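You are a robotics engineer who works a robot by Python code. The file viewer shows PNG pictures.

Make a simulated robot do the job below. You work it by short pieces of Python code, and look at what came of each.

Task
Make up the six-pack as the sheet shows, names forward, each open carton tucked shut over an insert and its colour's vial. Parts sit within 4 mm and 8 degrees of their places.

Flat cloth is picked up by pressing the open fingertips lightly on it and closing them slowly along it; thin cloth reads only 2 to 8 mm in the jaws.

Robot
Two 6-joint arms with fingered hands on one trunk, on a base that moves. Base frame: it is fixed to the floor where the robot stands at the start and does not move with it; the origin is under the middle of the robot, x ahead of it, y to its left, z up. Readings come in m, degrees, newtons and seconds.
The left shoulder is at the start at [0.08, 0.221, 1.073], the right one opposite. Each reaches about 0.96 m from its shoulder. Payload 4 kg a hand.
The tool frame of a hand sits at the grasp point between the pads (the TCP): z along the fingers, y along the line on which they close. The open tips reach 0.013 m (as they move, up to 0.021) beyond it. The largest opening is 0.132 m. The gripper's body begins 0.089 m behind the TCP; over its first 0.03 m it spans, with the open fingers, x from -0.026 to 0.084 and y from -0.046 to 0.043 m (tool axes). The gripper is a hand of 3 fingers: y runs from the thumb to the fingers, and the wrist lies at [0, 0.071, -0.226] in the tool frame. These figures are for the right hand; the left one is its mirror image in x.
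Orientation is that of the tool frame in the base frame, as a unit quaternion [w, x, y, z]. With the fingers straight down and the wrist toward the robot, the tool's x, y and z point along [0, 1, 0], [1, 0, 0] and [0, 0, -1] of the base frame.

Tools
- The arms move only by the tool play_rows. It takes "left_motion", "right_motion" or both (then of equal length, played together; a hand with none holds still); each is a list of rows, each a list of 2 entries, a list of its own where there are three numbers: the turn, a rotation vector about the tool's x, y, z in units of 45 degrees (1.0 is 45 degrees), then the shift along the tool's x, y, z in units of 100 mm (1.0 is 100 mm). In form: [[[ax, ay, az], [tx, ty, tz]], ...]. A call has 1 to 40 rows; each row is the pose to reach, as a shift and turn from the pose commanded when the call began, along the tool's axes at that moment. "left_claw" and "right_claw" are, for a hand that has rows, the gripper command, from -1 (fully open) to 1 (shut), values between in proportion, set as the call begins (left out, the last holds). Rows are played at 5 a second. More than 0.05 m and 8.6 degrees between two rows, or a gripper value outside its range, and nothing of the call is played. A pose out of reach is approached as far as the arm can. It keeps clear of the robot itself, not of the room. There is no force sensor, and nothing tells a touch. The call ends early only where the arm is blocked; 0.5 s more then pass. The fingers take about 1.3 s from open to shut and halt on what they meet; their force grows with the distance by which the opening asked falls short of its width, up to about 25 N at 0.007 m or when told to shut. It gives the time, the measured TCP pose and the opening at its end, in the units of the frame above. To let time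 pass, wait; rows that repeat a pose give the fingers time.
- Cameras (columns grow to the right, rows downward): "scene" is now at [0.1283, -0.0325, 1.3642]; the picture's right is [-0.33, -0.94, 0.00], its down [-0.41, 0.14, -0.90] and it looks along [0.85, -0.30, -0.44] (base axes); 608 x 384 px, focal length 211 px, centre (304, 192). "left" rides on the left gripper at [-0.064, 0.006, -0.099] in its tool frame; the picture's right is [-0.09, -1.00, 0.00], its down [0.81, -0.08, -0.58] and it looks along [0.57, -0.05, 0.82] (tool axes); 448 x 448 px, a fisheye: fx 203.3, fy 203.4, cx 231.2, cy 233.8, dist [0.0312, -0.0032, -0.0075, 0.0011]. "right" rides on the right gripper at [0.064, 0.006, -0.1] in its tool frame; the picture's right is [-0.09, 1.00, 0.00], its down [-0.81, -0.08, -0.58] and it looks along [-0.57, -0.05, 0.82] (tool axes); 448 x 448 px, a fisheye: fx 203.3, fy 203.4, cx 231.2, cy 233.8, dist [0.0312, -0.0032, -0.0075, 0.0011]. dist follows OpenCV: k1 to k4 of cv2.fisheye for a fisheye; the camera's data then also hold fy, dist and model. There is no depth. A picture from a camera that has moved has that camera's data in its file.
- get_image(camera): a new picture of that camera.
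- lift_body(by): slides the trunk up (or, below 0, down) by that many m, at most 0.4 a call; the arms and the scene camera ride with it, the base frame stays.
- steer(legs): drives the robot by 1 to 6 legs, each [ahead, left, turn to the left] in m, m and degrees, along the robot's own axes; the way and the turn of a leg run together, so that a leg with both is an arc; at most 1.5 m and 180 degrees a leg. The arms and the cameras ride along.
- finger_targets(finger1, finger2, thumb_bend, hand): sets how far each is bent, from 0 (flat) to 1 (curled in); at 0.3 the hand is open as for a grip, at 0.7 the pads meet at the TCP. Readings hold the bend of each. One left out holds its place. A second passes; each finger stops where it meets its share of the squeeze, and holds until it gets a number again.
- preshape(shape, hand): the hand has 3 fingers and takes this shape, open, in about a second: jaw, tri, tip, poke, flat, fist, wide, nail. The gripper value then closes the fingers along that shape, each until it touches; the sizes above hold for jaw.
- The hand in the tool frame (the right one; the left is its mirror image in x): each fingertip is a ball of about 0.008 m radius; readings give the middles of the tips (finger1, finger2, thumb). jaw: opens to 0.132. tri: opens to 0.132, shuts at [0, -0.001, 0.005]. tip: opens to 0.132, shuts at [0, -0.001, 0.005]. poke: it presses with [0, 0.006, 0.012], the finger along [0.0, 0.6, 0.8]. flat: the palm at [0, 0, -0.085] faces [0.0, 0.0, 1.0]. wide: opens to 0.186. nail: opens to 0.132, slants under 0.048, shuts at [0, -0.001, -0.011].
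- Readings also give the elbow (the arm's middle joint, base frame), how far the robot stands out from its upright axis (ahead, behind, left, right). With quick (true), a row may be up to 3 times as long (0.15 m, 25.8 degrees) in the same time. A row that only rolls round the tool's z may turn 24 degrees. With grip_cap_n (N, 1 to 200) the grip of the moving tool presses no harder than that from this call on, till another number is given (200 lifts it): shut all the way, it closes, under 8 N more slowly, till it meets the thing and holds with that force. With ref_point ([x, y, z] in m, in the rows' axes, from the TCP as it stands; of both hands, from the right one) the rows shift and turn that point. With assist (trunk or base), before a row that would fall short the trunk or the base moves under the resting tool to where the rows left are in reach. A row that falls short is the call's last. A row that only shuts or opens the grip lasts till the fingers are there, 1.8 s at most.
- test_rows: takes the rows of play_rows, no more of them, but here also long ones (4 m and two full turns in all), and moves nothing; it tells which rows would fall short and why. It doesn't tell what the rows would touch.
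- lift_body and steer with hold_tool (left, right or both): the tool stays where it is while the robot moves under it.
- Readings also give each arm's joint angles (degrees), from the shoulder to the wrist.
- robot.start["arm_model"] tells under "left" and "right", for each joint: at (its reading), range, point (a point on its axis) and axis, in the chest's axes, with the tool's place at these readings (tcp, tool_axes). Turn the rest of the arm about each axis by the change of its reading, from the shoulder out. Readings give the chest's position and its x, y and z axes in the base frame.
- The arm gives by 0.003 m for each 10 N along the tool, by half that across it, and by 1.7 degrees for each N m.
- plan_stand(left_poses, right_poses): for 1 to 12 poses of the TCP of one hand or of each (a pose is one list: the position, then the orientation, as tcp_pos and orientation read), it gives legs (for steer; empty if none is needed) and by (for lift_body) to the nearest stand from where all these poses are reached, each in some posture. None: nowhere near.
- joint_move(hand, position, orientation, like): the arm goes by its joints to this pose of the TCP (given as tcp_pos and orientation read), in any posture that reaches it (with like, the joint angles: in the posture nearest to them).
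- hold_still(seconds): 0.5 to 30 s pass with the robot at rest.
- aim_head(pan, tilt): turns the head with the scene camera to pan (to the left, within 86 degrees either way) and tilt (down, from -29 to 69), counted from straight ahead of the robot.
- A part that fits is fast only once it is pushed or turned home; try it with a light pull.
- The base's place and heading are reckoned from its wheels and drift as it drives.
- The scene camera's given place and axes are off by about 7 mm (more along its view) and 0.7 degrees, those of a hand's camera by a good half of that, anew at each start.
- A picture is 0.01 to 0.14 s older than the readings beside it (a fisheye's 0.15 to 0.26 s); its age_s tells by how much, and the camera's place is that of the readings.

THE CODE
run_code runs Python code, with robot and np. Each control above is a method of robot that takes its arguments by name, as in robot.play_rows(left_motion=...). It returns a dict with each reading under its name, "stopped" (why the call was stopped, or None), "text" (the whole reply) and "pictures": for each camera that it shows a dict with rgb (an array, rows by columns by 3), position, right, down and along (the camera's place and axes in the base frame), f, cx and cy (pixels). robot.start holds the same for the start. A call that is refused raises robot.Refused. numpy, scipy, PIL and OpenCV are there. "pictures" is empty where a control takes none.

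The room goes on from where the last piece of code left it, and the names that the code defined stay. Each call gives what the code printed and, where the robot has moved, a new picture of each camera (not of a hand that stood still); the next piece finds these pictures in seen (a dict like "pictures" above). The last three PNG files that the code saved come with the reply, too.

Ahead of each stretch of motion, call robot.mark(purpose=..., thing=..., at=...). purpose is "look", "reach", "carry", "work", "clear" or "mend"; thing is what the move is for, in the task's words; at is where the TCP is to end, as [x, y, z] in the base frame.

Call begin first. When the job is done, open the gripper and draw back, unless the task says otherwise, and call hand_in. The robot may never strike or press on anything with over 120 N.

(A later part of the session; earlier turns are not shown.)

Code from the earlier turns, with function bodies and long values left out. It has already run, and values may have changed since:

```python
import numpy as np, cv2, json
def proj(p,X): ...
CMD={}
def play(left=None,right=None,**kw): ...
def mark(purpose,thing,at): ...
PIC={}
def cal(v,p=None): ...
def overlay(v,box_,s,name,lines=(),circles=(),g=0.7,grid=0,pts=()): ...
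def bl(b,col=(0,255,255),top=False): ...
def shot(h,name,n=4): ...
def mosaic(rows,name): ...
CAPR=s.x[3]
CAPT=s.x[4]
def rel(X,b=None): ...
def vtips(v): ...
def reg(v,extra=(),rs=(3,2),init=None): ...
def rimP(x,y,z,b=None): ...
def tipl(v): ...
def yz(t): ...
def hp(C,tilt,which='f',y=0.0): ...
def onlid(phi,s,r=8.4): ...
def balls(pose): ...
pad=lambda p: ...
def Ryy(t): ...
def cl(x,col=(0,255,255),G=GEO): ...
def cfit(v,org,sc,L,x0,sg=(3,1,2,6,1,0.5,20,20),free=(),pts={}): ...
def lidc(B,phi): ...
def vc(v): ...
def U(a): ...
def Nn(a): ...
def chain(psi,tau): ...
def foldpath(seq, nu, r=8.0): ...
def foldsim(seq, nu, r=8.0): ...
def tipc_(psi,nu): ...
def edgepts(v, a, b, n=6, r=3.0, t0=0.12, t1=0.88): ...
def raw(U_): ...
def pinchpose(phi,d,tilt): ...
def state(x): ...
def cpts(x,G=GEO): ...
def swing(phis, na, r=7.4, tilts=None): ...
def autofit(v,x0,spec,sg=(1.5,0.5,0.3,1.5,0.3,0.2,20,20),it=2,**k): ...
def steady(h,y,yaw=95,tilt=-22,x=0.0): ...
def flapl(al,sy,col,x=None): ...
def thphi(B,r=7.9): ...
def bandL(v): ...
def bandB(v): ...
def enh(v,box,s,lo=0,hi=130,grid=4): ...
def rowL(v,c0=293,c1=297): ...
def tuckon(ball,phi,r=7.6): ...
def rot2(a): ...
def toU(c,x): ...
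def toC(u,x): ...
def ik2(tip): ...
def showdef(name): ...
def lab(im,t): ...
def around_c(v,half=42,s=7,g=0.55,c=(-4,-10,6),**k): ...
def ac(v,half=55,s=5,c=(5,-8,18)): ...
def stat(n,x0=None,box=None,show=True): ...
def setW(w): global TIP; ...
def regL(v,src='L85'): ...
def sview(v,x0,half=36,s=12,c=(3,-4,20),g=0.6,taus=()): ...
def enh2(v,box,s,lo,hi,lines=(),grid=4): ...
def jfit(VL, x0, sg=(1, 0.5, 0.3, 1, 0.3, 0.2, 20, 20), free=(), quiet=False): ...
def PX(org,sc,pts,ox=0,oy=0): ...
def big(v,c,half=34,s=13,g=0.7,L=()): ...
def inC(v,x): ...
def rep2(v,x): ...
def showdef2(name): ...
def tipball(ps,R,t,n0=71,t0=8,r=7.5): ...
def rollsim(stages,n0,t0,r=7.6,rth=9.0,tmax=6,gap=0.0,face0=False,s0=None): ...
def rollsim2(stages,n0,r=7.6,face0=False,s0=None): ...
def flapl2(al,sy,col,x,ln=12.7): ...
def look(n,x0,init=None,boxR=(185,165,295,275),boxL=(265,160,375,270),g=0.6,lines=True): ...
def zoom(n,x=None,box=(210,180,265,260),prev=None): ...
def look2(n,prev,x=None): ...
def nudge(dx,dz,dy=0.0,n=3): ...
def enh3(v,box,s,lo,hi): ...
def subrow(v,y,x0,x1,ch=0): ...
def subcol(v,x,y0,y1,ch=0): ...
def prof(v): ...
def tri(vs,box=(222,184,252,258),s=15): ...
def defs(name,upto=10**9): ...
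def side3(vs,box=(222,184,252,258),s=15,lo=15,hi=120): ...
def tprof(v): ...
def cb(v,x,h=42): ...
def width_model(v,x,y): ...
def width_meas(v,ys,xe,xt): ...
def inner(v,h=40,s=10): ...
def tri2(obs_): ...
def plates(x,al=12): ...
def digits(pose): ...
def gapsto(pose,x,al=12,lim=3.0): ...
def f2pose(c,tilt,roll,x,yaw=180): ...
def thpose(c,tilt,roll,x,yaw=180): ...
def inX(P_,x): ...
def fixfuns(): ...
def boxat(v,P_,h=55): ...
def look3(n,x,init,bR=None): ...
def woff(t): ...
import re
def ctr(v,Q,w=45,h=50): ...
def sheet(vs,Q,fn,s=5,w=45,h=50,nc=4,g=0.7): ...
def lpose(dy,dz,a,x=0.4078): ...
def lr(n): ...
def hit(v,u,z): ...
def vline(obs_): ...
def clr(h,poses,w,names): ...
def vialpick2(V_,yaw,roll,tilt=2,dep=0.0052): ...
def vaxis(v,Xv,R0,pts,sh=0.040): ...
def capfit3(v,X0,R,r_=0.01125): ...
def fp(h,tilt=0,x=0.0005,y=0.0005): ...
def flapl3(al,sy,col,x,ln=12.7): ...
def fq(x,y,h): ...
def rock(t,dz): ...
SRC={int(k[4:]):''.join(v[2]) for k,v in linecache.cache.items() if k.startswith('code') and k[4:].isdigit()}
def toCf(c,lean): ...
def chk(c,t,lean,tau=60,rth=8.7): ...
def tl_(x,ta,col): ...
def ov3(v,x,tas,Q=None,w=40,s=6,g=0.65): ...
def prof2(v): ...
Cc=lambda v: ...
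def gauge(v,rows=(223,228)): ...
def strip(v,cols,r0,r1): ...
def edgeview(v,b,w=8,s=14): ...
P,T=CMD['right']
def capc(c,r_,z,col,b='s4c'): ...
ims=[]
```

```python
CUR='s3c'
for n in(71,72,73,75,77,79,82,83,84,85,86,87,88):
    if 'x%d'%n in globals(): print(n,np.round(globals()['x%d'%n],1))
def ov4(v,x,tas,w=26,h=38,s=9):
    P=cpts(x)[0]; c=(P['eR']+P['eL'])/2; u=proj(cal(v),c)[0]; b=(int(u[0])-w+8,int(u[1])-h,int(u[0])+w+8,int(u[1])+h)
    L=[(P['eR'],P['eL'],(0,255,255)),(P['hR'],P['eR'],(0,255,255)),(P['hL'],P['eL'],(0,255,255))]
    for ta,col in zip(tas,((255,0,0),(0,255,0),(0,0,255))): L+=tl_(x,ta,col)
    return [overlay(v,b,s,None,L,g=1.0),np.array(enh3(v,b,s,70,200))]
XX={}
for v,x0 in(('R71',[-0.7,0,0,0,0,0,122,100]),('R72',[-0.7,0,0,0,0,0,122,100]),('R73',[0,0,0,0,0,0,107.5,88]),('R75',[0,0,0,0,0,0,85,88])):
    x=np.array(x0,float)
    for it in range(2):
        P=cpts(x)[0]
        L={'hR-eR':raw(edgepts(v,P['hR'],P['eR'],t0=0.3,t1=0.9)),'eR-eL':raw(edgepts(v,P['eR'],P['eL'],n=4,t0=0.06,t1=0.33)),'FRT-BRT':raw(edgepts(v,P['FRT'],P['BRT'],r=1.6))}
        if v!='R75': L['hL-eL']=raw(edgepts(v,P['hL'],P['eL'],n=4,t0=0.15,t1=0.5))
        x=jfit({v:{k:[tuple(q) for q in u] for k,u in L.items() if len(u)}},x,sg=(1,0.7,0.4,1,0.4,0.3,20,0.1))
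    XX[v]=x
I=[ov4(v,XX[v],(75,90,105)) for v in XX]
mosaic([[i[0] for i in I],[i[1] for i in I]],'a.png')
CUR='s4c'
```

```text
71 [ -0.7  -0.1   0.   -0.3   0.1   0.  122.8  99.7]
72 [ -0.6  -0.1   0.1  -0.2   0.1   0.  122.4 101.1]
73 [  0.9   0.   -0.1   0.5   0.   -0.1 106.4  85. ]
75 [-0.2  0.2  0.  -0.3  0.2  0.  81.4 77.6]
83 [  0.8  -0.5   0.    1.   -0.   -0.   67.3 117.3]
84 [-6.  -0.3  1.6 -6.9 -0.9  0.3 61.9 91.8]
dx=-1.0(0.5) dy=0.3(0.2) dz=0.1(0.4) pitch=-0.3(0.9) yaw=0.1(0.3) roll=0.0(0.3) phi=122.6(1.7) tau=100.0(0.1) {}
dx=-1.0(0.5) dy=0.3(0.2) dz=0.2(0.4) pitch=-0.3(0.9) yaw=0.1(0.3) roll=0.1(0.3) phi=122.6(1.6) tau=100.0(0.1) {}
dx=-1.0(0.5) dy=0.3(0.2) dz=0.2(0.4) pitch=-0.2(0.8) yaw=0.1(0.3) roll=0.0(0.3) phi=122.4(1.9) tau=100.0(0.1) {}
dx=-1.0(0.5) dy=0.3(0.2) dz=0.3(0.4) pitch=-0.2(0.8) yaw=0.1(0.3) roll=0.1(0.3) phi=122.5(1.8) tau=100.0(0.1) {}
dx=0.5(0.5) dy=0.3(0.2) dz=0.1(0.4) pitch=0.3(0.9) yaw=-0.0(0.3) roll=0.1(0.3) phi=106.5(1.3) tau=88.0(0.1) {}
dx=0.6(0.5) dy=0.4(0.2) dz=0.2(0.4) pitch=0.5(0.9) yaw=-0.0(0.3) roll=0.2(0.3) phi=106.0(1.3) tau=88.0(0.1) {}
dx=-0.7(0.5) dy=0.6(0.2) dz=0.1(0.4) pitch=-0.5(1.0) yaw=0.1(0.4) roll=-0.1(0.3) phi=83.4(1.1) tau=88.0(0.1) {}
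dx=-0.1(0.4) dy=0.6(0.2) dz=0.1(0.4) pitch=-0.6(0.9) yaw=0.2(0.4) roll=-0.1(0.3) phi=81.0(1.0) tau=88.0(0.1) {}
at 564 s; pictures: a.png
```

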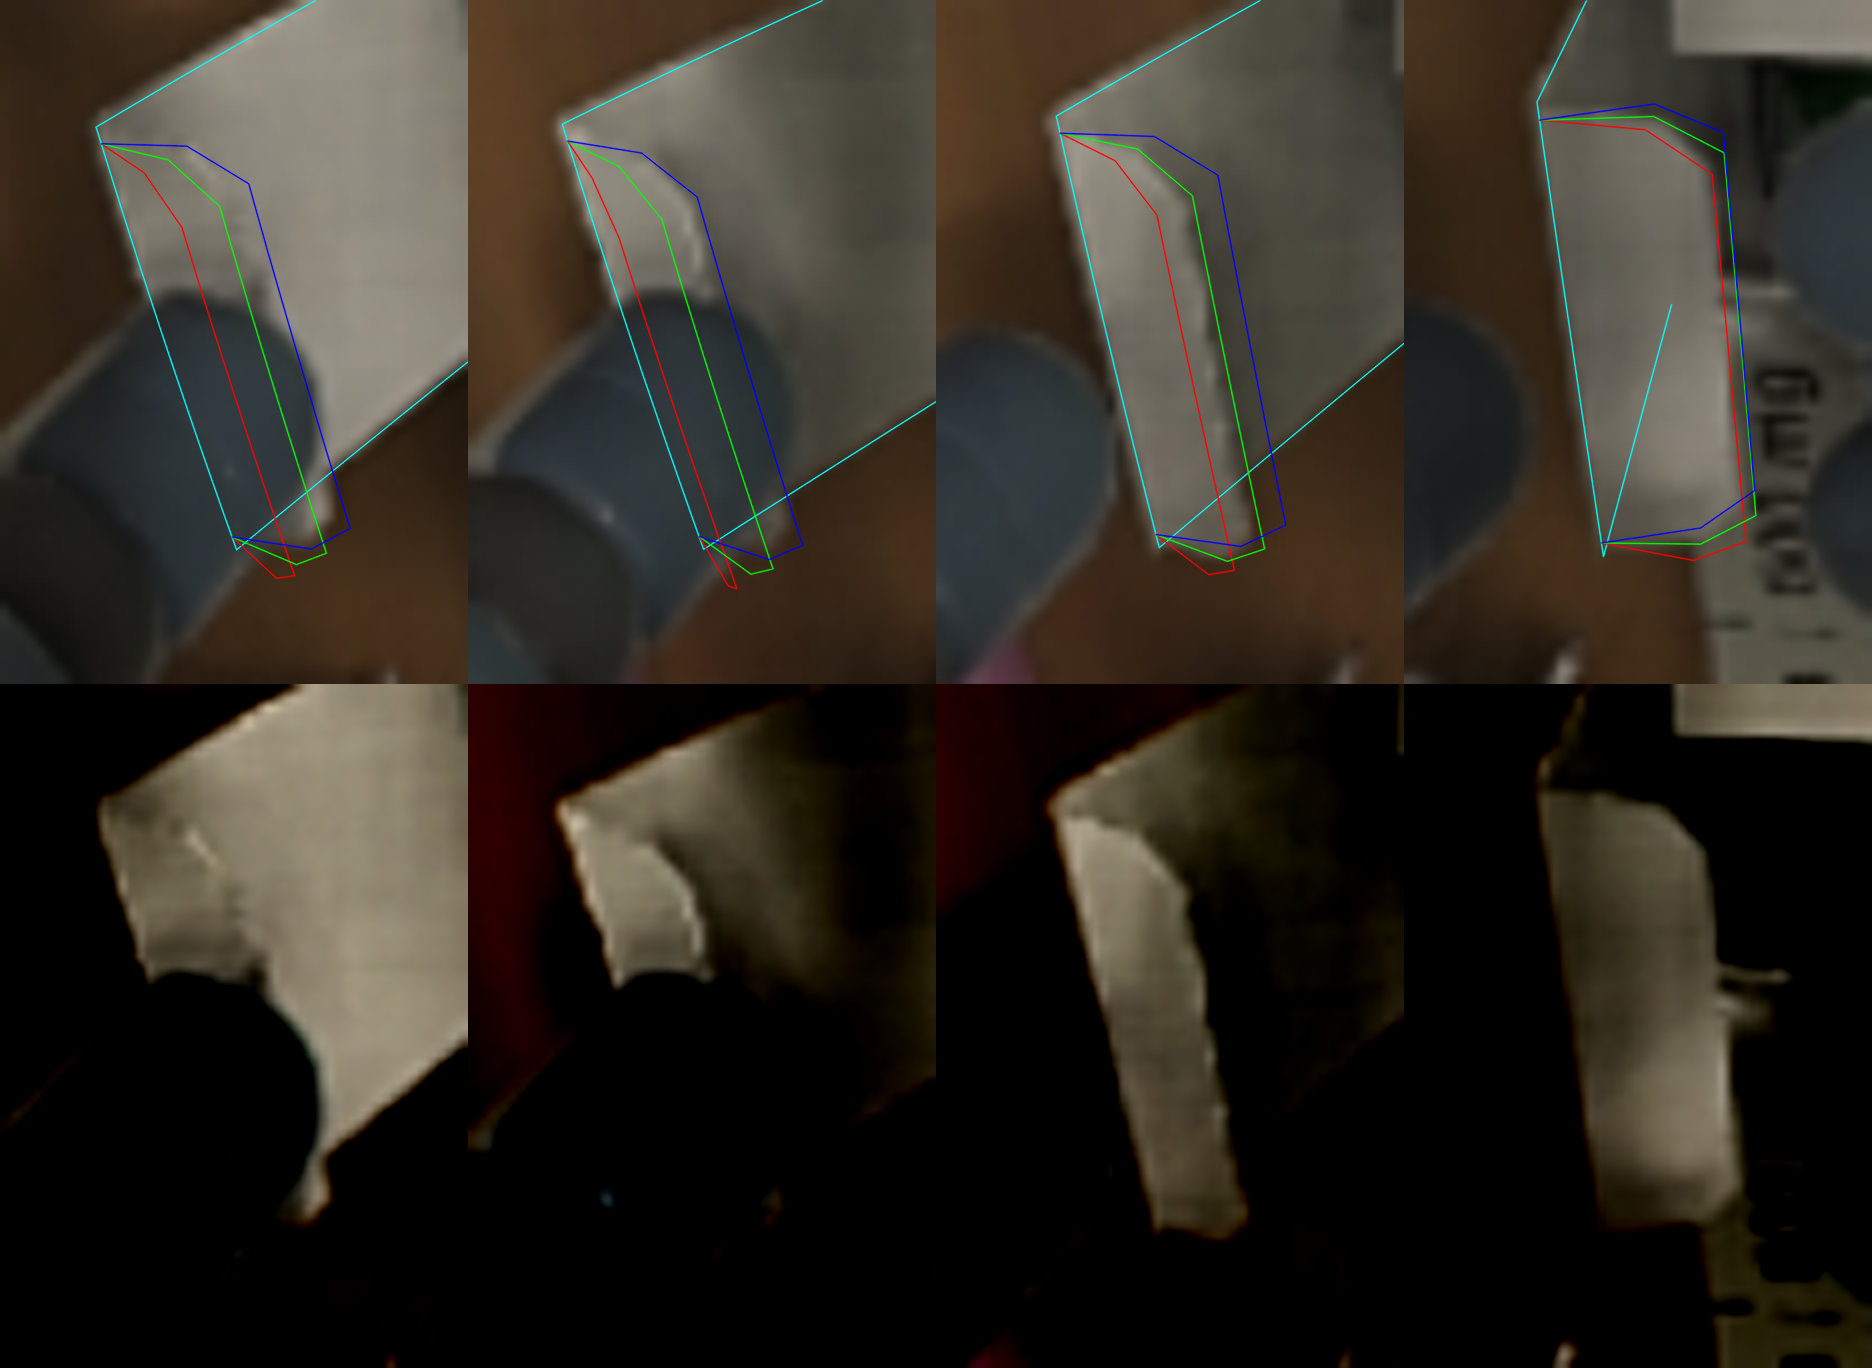

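```python
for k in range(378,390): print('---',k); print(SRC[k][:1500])
sheet(['R%d'%n for n in range(194,200)],rimP(-0.008,-0.005,0.012,'s3c'),'a.png',s=6,w=52,h=52,nc=3)
```

```text
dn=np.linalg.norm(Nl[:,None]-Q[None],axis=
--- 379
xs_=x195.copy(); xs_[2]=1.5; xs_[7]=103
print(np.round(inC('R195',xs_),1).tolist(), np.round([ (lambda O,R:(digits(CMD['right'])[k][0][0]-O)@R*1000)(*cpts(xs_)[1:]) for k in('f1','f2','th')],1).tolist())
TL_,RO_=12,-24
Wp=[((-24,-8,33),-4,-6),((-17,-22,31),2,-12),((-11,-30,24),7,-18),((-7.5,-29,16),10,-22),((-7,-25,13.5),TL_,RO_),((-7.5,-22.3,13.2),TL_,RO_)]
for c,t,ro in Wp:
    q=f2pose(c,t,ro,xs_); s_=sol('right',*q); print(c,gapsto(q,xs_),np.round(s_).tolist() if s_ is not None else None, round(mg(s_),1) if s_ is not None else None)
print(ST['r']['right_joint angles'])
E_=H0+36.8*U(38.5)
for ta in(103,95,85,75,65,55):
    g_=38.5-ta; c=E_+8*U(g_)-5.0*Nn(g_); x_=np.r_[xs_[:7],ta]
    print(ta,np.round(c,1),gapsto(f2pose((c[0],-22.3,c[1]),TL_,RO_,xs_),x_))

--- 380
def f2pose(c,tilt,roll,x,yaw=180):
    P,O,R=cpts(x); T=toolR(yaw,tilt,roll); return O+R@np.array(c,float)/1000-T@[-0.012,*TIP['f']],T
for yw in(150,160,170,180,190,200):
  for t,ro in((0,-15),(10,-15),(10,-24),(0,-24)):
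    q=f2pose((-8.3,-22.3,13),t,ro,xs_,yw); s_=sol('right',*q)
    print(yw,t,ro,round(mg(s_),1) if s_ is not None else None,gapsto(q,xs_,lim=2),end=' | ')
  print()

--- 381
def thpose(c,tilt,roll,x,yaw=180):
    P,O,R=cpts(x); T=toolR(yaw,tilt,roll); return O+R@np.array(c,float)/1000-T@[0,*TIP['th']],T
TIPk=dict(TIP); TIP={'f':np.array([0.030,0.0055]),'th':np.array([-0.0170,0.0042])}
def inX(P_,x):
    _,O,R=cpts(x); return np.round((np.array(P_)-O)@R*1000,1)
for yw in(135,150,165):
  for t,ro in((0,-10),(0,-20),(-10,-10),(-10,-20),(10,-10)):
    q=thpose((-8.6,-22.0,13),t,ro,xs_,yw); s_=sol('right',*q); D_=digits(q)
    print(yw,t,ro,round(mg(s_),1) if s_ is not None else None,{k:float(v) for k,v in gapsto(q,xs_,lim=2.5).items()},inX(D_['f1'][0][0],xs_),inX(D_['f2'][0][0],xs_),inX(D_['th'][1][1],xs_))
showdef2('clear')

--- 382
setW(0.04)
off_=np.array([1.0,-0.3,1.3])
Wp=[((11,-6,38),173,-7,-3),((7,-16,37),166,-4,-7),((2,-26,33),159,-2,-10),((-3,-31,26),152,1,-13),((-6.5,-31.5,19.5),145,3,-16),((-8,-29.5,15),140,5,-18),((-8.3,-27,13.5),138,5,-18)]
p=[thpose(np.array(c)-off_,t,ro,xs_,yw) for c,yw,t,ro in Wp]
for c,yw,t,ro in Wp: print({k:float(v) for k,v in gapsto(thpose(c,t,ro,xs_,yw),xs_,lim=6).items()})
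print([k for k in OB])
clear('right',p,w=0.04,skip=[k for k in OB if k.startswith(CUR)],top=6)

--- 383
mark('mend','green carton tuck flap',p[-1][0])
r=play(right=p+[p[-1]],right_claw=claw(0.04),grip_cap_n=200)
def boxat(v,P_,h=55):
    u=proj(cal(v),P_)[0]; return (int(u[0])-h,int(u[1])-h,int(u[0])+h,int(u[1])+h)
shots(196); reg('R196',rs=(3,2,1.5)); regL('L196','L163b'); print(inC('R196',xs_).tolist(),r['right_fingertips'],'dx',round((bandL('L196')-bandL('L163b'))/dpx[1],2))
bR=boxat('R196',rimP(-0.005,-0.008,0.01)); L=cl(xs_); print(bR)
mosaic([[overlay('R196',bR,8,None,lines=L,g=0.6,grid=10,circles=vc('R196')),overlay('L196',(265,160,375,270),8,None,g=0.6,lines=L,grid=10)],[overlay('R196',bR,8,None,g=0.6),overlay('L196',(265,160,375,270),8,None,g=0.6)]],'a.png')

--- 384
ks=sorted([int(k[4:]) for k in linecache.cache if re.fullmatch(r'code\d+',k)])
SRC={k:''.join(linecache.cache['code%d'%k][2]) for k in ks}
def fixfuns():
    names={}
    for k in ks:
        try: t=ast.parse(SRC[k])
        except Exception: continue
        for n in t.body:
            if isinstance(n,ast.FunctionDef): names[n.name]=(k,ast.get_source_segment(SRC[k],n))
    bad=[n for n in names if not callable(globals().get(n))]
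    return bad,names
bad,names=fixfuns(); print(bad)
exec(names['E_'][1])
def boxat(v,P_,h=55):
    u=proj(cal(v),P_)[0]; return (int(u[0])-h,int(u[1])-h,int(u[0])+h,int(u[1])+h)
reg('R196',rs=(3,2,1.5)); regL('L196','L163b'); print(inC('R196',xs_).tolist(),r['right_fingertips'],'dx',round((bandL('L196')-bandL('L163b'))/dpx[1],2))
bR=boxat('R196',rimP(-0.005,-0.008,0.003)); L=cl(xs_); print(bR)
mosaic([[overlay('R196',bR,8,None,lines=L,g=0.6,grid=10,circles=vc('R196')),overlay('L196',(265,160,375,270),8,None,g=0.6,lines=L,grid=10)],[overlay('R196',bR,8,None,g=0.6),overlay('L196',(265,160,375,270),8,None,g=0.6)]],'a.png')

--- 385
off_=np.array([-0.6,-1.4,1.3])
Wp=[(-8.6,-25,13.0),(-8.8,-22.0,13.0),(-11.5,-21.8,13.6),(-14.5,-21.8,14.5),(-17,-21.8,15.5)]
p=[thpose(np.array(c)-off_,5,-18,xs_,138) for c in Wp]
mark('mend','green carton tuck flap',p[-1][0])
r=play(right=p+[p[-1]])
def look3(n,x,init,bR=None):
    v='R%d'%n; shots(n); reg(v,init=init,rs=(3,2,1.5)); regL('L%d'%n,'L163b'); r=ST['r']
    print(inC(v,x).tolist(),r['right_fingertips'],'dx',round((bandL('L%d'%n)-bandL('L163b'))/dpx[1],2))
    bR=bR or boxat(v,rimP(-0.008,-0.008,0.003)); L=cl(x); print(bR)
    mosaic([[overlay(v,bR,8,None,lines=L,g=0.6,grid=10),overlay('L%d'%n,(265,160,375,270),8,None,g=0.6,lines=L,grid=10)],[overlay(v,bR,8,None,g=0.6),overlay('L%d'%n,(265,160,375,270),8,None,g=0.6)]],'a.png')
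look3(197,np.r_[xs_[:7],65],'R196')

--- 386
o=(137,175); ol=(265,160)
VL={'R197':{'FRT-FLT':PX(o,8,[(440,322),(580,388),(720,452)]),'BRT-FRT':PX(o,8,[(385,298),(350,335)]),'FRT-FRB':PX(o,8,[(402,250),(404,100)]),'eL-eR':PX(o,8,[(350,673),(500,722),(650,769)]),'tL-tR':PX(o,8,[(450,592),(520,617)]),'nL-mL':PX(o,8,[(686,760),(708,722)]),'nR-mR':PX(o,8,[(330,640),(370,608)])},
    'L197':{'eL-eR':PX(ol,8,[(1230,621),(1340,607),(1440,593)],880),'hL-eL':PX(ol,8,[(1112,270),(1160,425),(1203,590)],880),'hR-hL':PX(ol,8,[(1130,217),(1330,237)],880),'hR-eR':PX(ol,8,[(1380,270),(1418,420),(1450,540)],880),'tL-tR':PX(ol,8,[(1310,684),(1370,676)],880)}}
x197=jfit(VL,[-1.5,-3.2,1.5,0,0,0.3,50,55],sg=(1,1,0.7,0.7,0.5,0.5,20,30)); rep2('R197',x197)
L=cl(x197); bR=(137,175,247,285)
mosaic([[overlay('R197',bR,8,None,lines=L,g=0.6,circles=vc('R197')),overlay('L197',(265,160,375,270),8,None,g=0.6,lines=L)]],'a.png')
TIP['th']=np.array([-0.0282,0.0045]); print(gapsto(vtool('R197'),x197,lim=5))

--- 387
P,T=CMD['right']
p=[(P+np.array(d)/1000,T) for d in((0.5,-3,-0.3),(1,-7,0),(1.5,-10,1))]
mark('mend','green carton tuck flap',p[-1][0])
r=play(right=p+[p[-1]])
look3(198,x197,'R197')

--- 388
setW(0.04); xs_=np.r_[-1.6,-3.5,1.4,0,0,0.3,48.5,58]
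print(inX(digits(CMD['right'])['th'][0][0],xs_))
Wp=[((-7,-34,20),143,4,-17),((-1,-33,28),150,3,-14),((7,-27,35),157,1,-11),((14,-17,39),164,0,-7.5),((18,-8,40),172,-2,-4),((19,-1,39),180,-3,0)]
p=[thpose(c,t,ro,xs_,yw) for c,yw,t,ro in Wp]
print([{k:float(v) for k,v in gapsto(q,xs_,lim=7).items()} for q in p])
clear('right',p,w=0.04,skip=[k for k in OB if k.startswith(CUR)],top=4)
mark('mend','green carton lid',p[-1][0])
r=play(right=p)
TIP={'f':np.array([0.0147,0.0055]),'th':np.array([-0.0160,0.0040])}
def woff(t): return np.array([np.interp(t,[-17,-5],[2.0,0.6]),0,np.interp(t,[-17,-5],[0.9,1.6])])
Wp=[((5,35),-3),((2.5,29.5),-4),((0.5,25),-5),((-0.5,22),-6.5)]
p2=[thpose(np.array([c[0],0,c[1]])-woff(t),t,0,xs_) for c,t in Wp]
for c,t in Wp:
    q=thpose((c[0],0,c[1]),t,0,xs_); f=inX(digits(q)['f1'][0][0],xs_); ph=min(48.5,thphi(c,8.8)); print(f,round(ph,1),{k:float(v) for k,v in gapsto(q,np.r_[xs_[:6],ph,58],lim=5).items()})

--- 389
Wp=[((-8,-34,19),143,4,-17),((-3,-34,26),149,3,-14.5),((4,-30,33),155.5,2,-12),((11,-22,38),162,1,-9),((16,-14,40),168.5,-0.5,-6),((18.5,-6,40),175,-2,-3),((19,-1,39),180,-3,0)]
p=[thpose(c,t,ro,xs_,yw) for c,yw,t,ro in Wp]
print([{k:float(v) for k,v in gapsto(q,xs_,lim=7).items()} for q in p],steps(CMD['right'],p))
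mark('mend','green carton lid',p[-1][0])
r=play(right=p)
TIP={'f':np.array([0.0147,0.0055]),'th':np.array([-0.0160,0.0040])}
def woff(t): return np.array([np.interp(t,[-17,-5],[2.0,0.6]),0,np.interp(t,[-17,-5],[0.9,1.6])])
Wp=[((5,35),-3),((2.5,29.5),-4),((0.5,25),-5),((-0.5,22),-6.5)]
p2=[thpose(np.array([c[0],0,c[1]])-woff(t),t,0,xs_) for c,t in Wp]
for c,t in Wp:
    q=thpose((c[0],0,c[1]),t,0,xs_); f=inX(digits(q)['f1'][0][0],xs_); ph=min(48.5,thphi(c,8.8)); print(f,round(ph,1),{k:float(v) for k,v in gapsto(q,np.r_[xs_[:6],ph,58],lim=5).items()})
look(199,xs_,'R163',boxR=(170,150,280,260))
at 564 s; pictures: a.png
```

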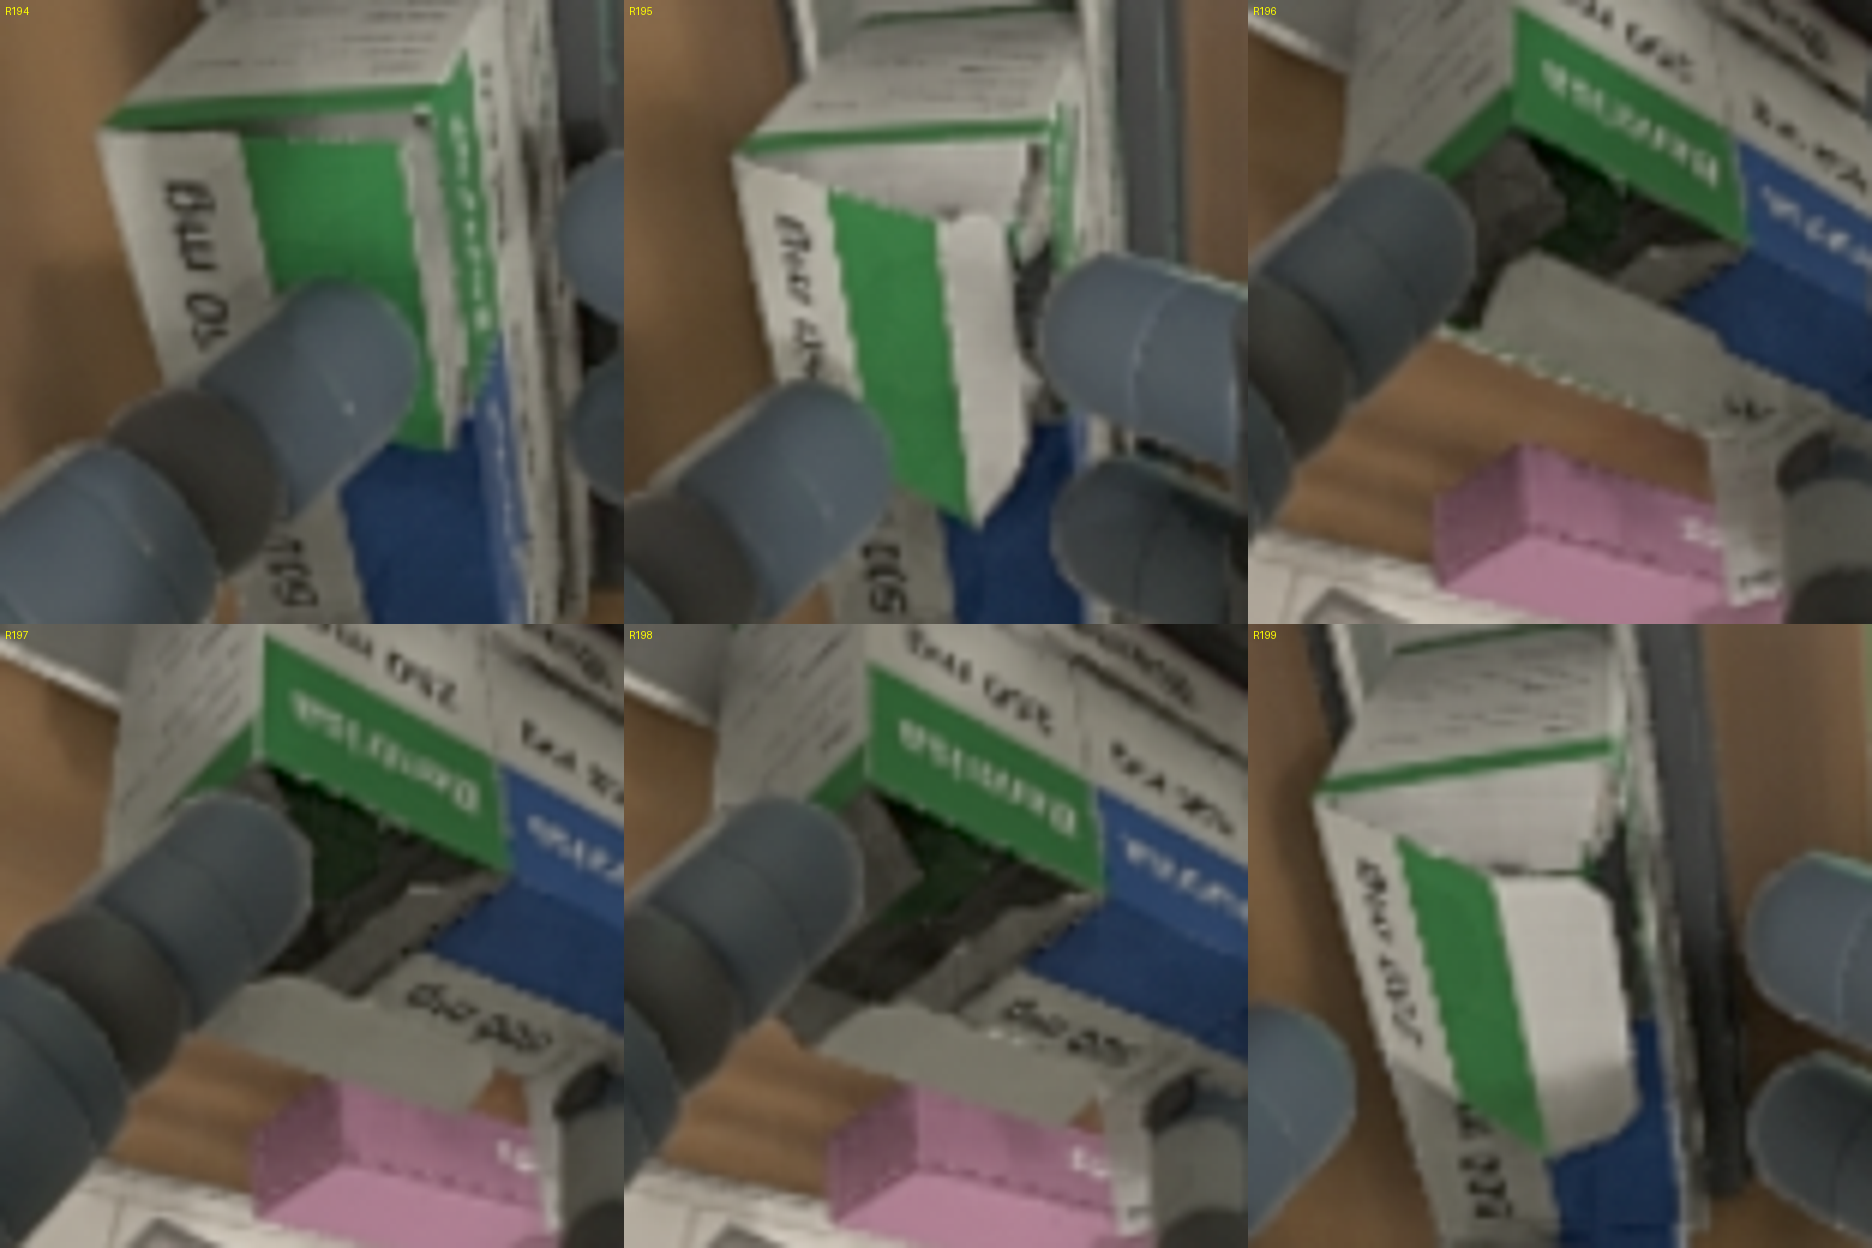

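```python
off=np.array([1.5,-0.3])
Wp=[((-9.5,17.5),-9),((-7.5,20),-9),((-5.5,22),-9)]
p=[hp(np.array(c)-off,t,'th',y=0.0012) for c,t in Wp]
mark('mend','lid of the orange carton',p[-1][0])
r=play(right=p+[p[-1]])
shot('right','R254',16); shot('left','L254',8); reg('R254',init='R253'); reg('L254',init='L251'); print(rel(vtips('R254')))
x0=[0,0,0.5,0,0,0.7,25,104]
bR=(165,170,255,270)
mosaic([[overlay('R254',bR,9,None,cl(x0),g=0.6,grid=20),np.array(enh3('R254',bR,9,10,170))]],'a.png')
mosaic([[np.array(enh3('R253',(200,185,235,255),14,10,170))]],'b.png')
```

```text
t 565.4 stopped None chest [0.2772, -0.0037, 1.4711]
  right [ 0.3844 -0.1387  0.9184] err mm [-1.  -2.5 -0.5] deg 0.2 w 0.0198 q [-23.3, -25.9, 0.0, 124.4, -21.6, -54.0, -151.0]
R254 t0=-1.4(0.2) r0=-0.1(0.1) t1=0.4(0.2) r1=0.2(0.1) t2=-0.1(0.2) r2=-0.2(0.1)
L254 t0=-0.6(0.3) r0=0.1(0.1) t1=-1.3(0.3) r1=-0.1(0.1) t2=-0.8(0.3) r2=-0.3(0.1)
[[-37.6 -13.6  15.1]
 [-37.8  10.9  15.1]
 [ -6.   -1.7  22.5]]
at 565 s; pictures: scene, right, a.png, b.png
```

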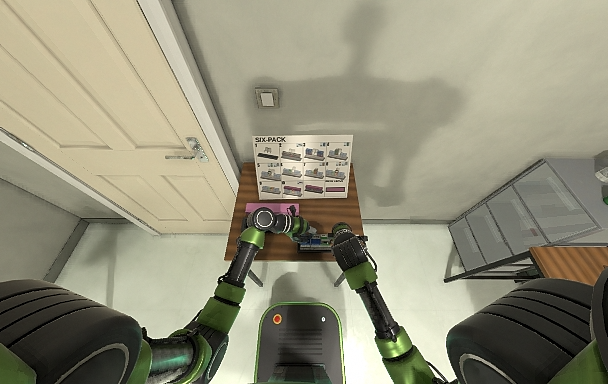

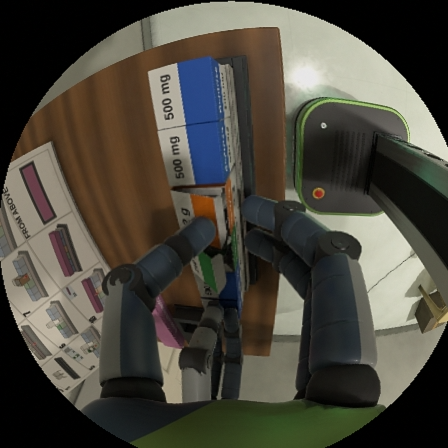

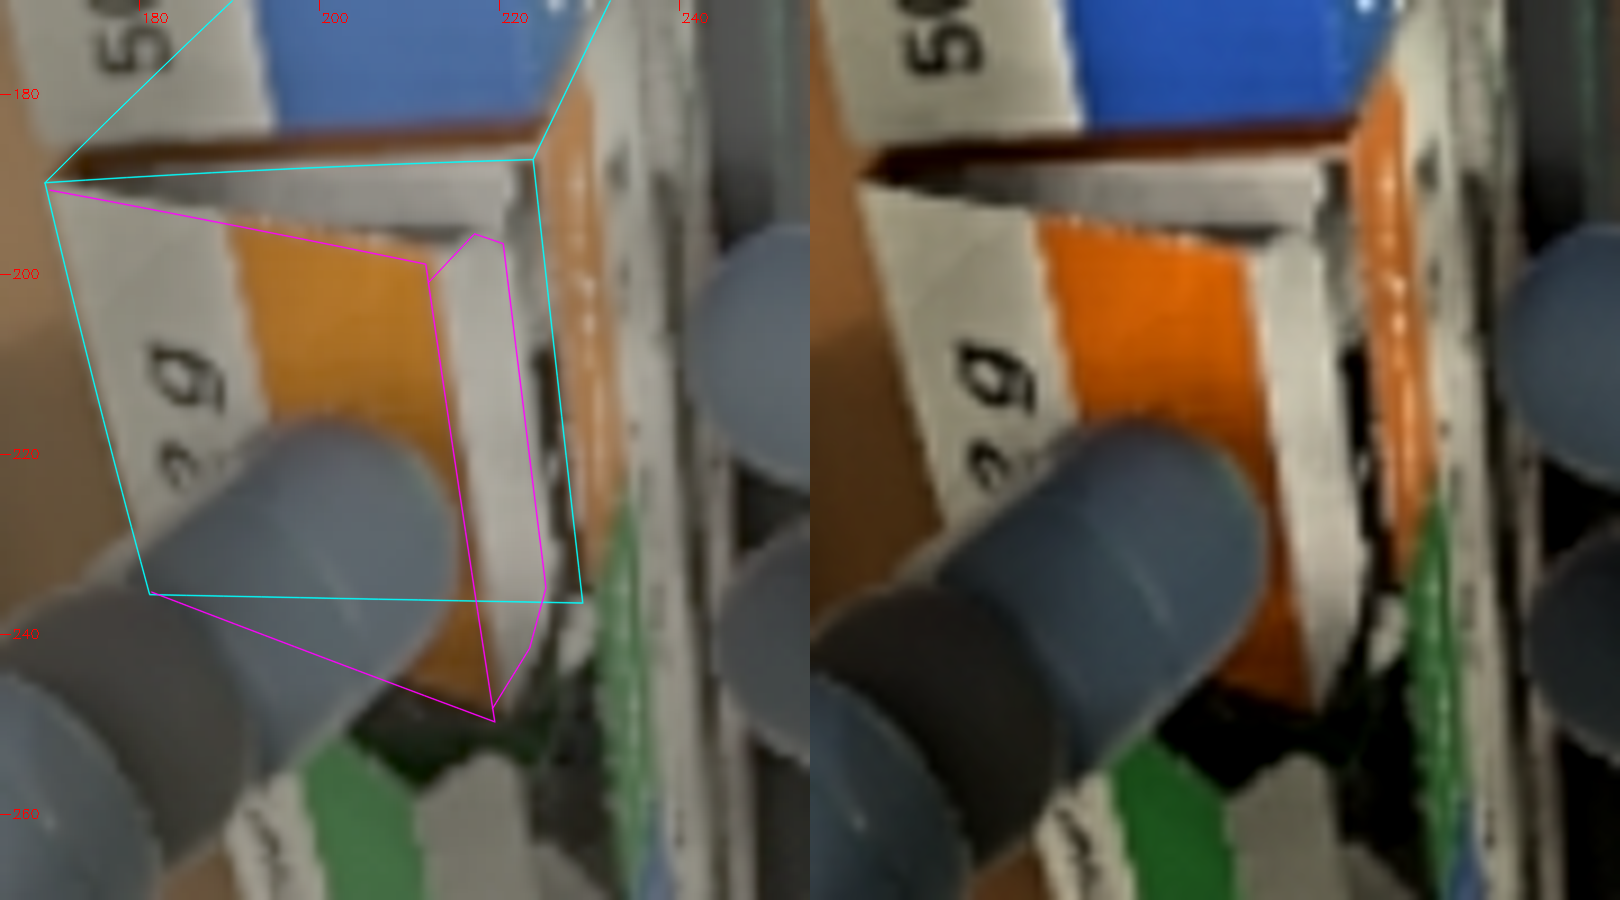

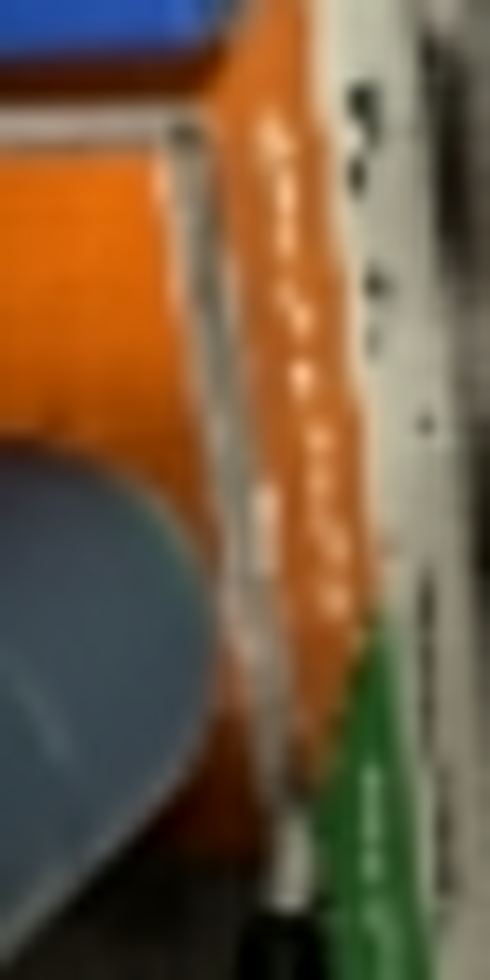

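```python
sheet(['R%d'%n for n in range(95,115) if 'R%d'%n in PIC],rimP(-0.006,0,0.012,'s3c'),'a.png',s=4,w=48,h=48,nc=5)
sheet(['R%d'%n for n in range(120,146) if 'R%d'%n in PIC][:25],rimP(0.002,0,0.02,'s3c'),'b.png',s=3,w=62,h=62,nc=5)
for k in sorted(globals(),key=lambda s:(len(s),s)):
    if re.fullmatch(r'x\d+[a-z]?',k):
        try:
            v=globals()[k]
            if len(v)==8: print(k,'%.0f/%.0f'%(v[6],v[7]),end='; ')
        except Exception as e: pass
```

```text
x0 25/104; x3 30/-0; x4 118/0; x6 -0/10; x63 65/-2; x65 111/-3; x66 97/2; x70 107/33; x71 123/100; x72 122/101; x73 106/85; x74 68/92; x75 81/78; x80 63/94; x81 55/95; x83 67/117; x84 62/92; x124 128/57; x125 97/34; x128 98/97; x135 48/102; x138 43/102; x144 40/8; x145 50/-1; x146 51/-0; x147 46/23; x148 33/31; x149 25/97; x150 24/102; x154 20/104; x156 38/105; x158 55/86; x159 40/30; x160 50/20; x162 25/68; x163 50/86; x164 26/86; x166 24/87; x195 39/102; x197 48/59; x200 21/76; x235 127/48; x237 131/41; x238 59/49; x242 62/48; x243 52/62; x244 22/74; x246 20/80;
at 565 s; pictures: a.png, b.png
```

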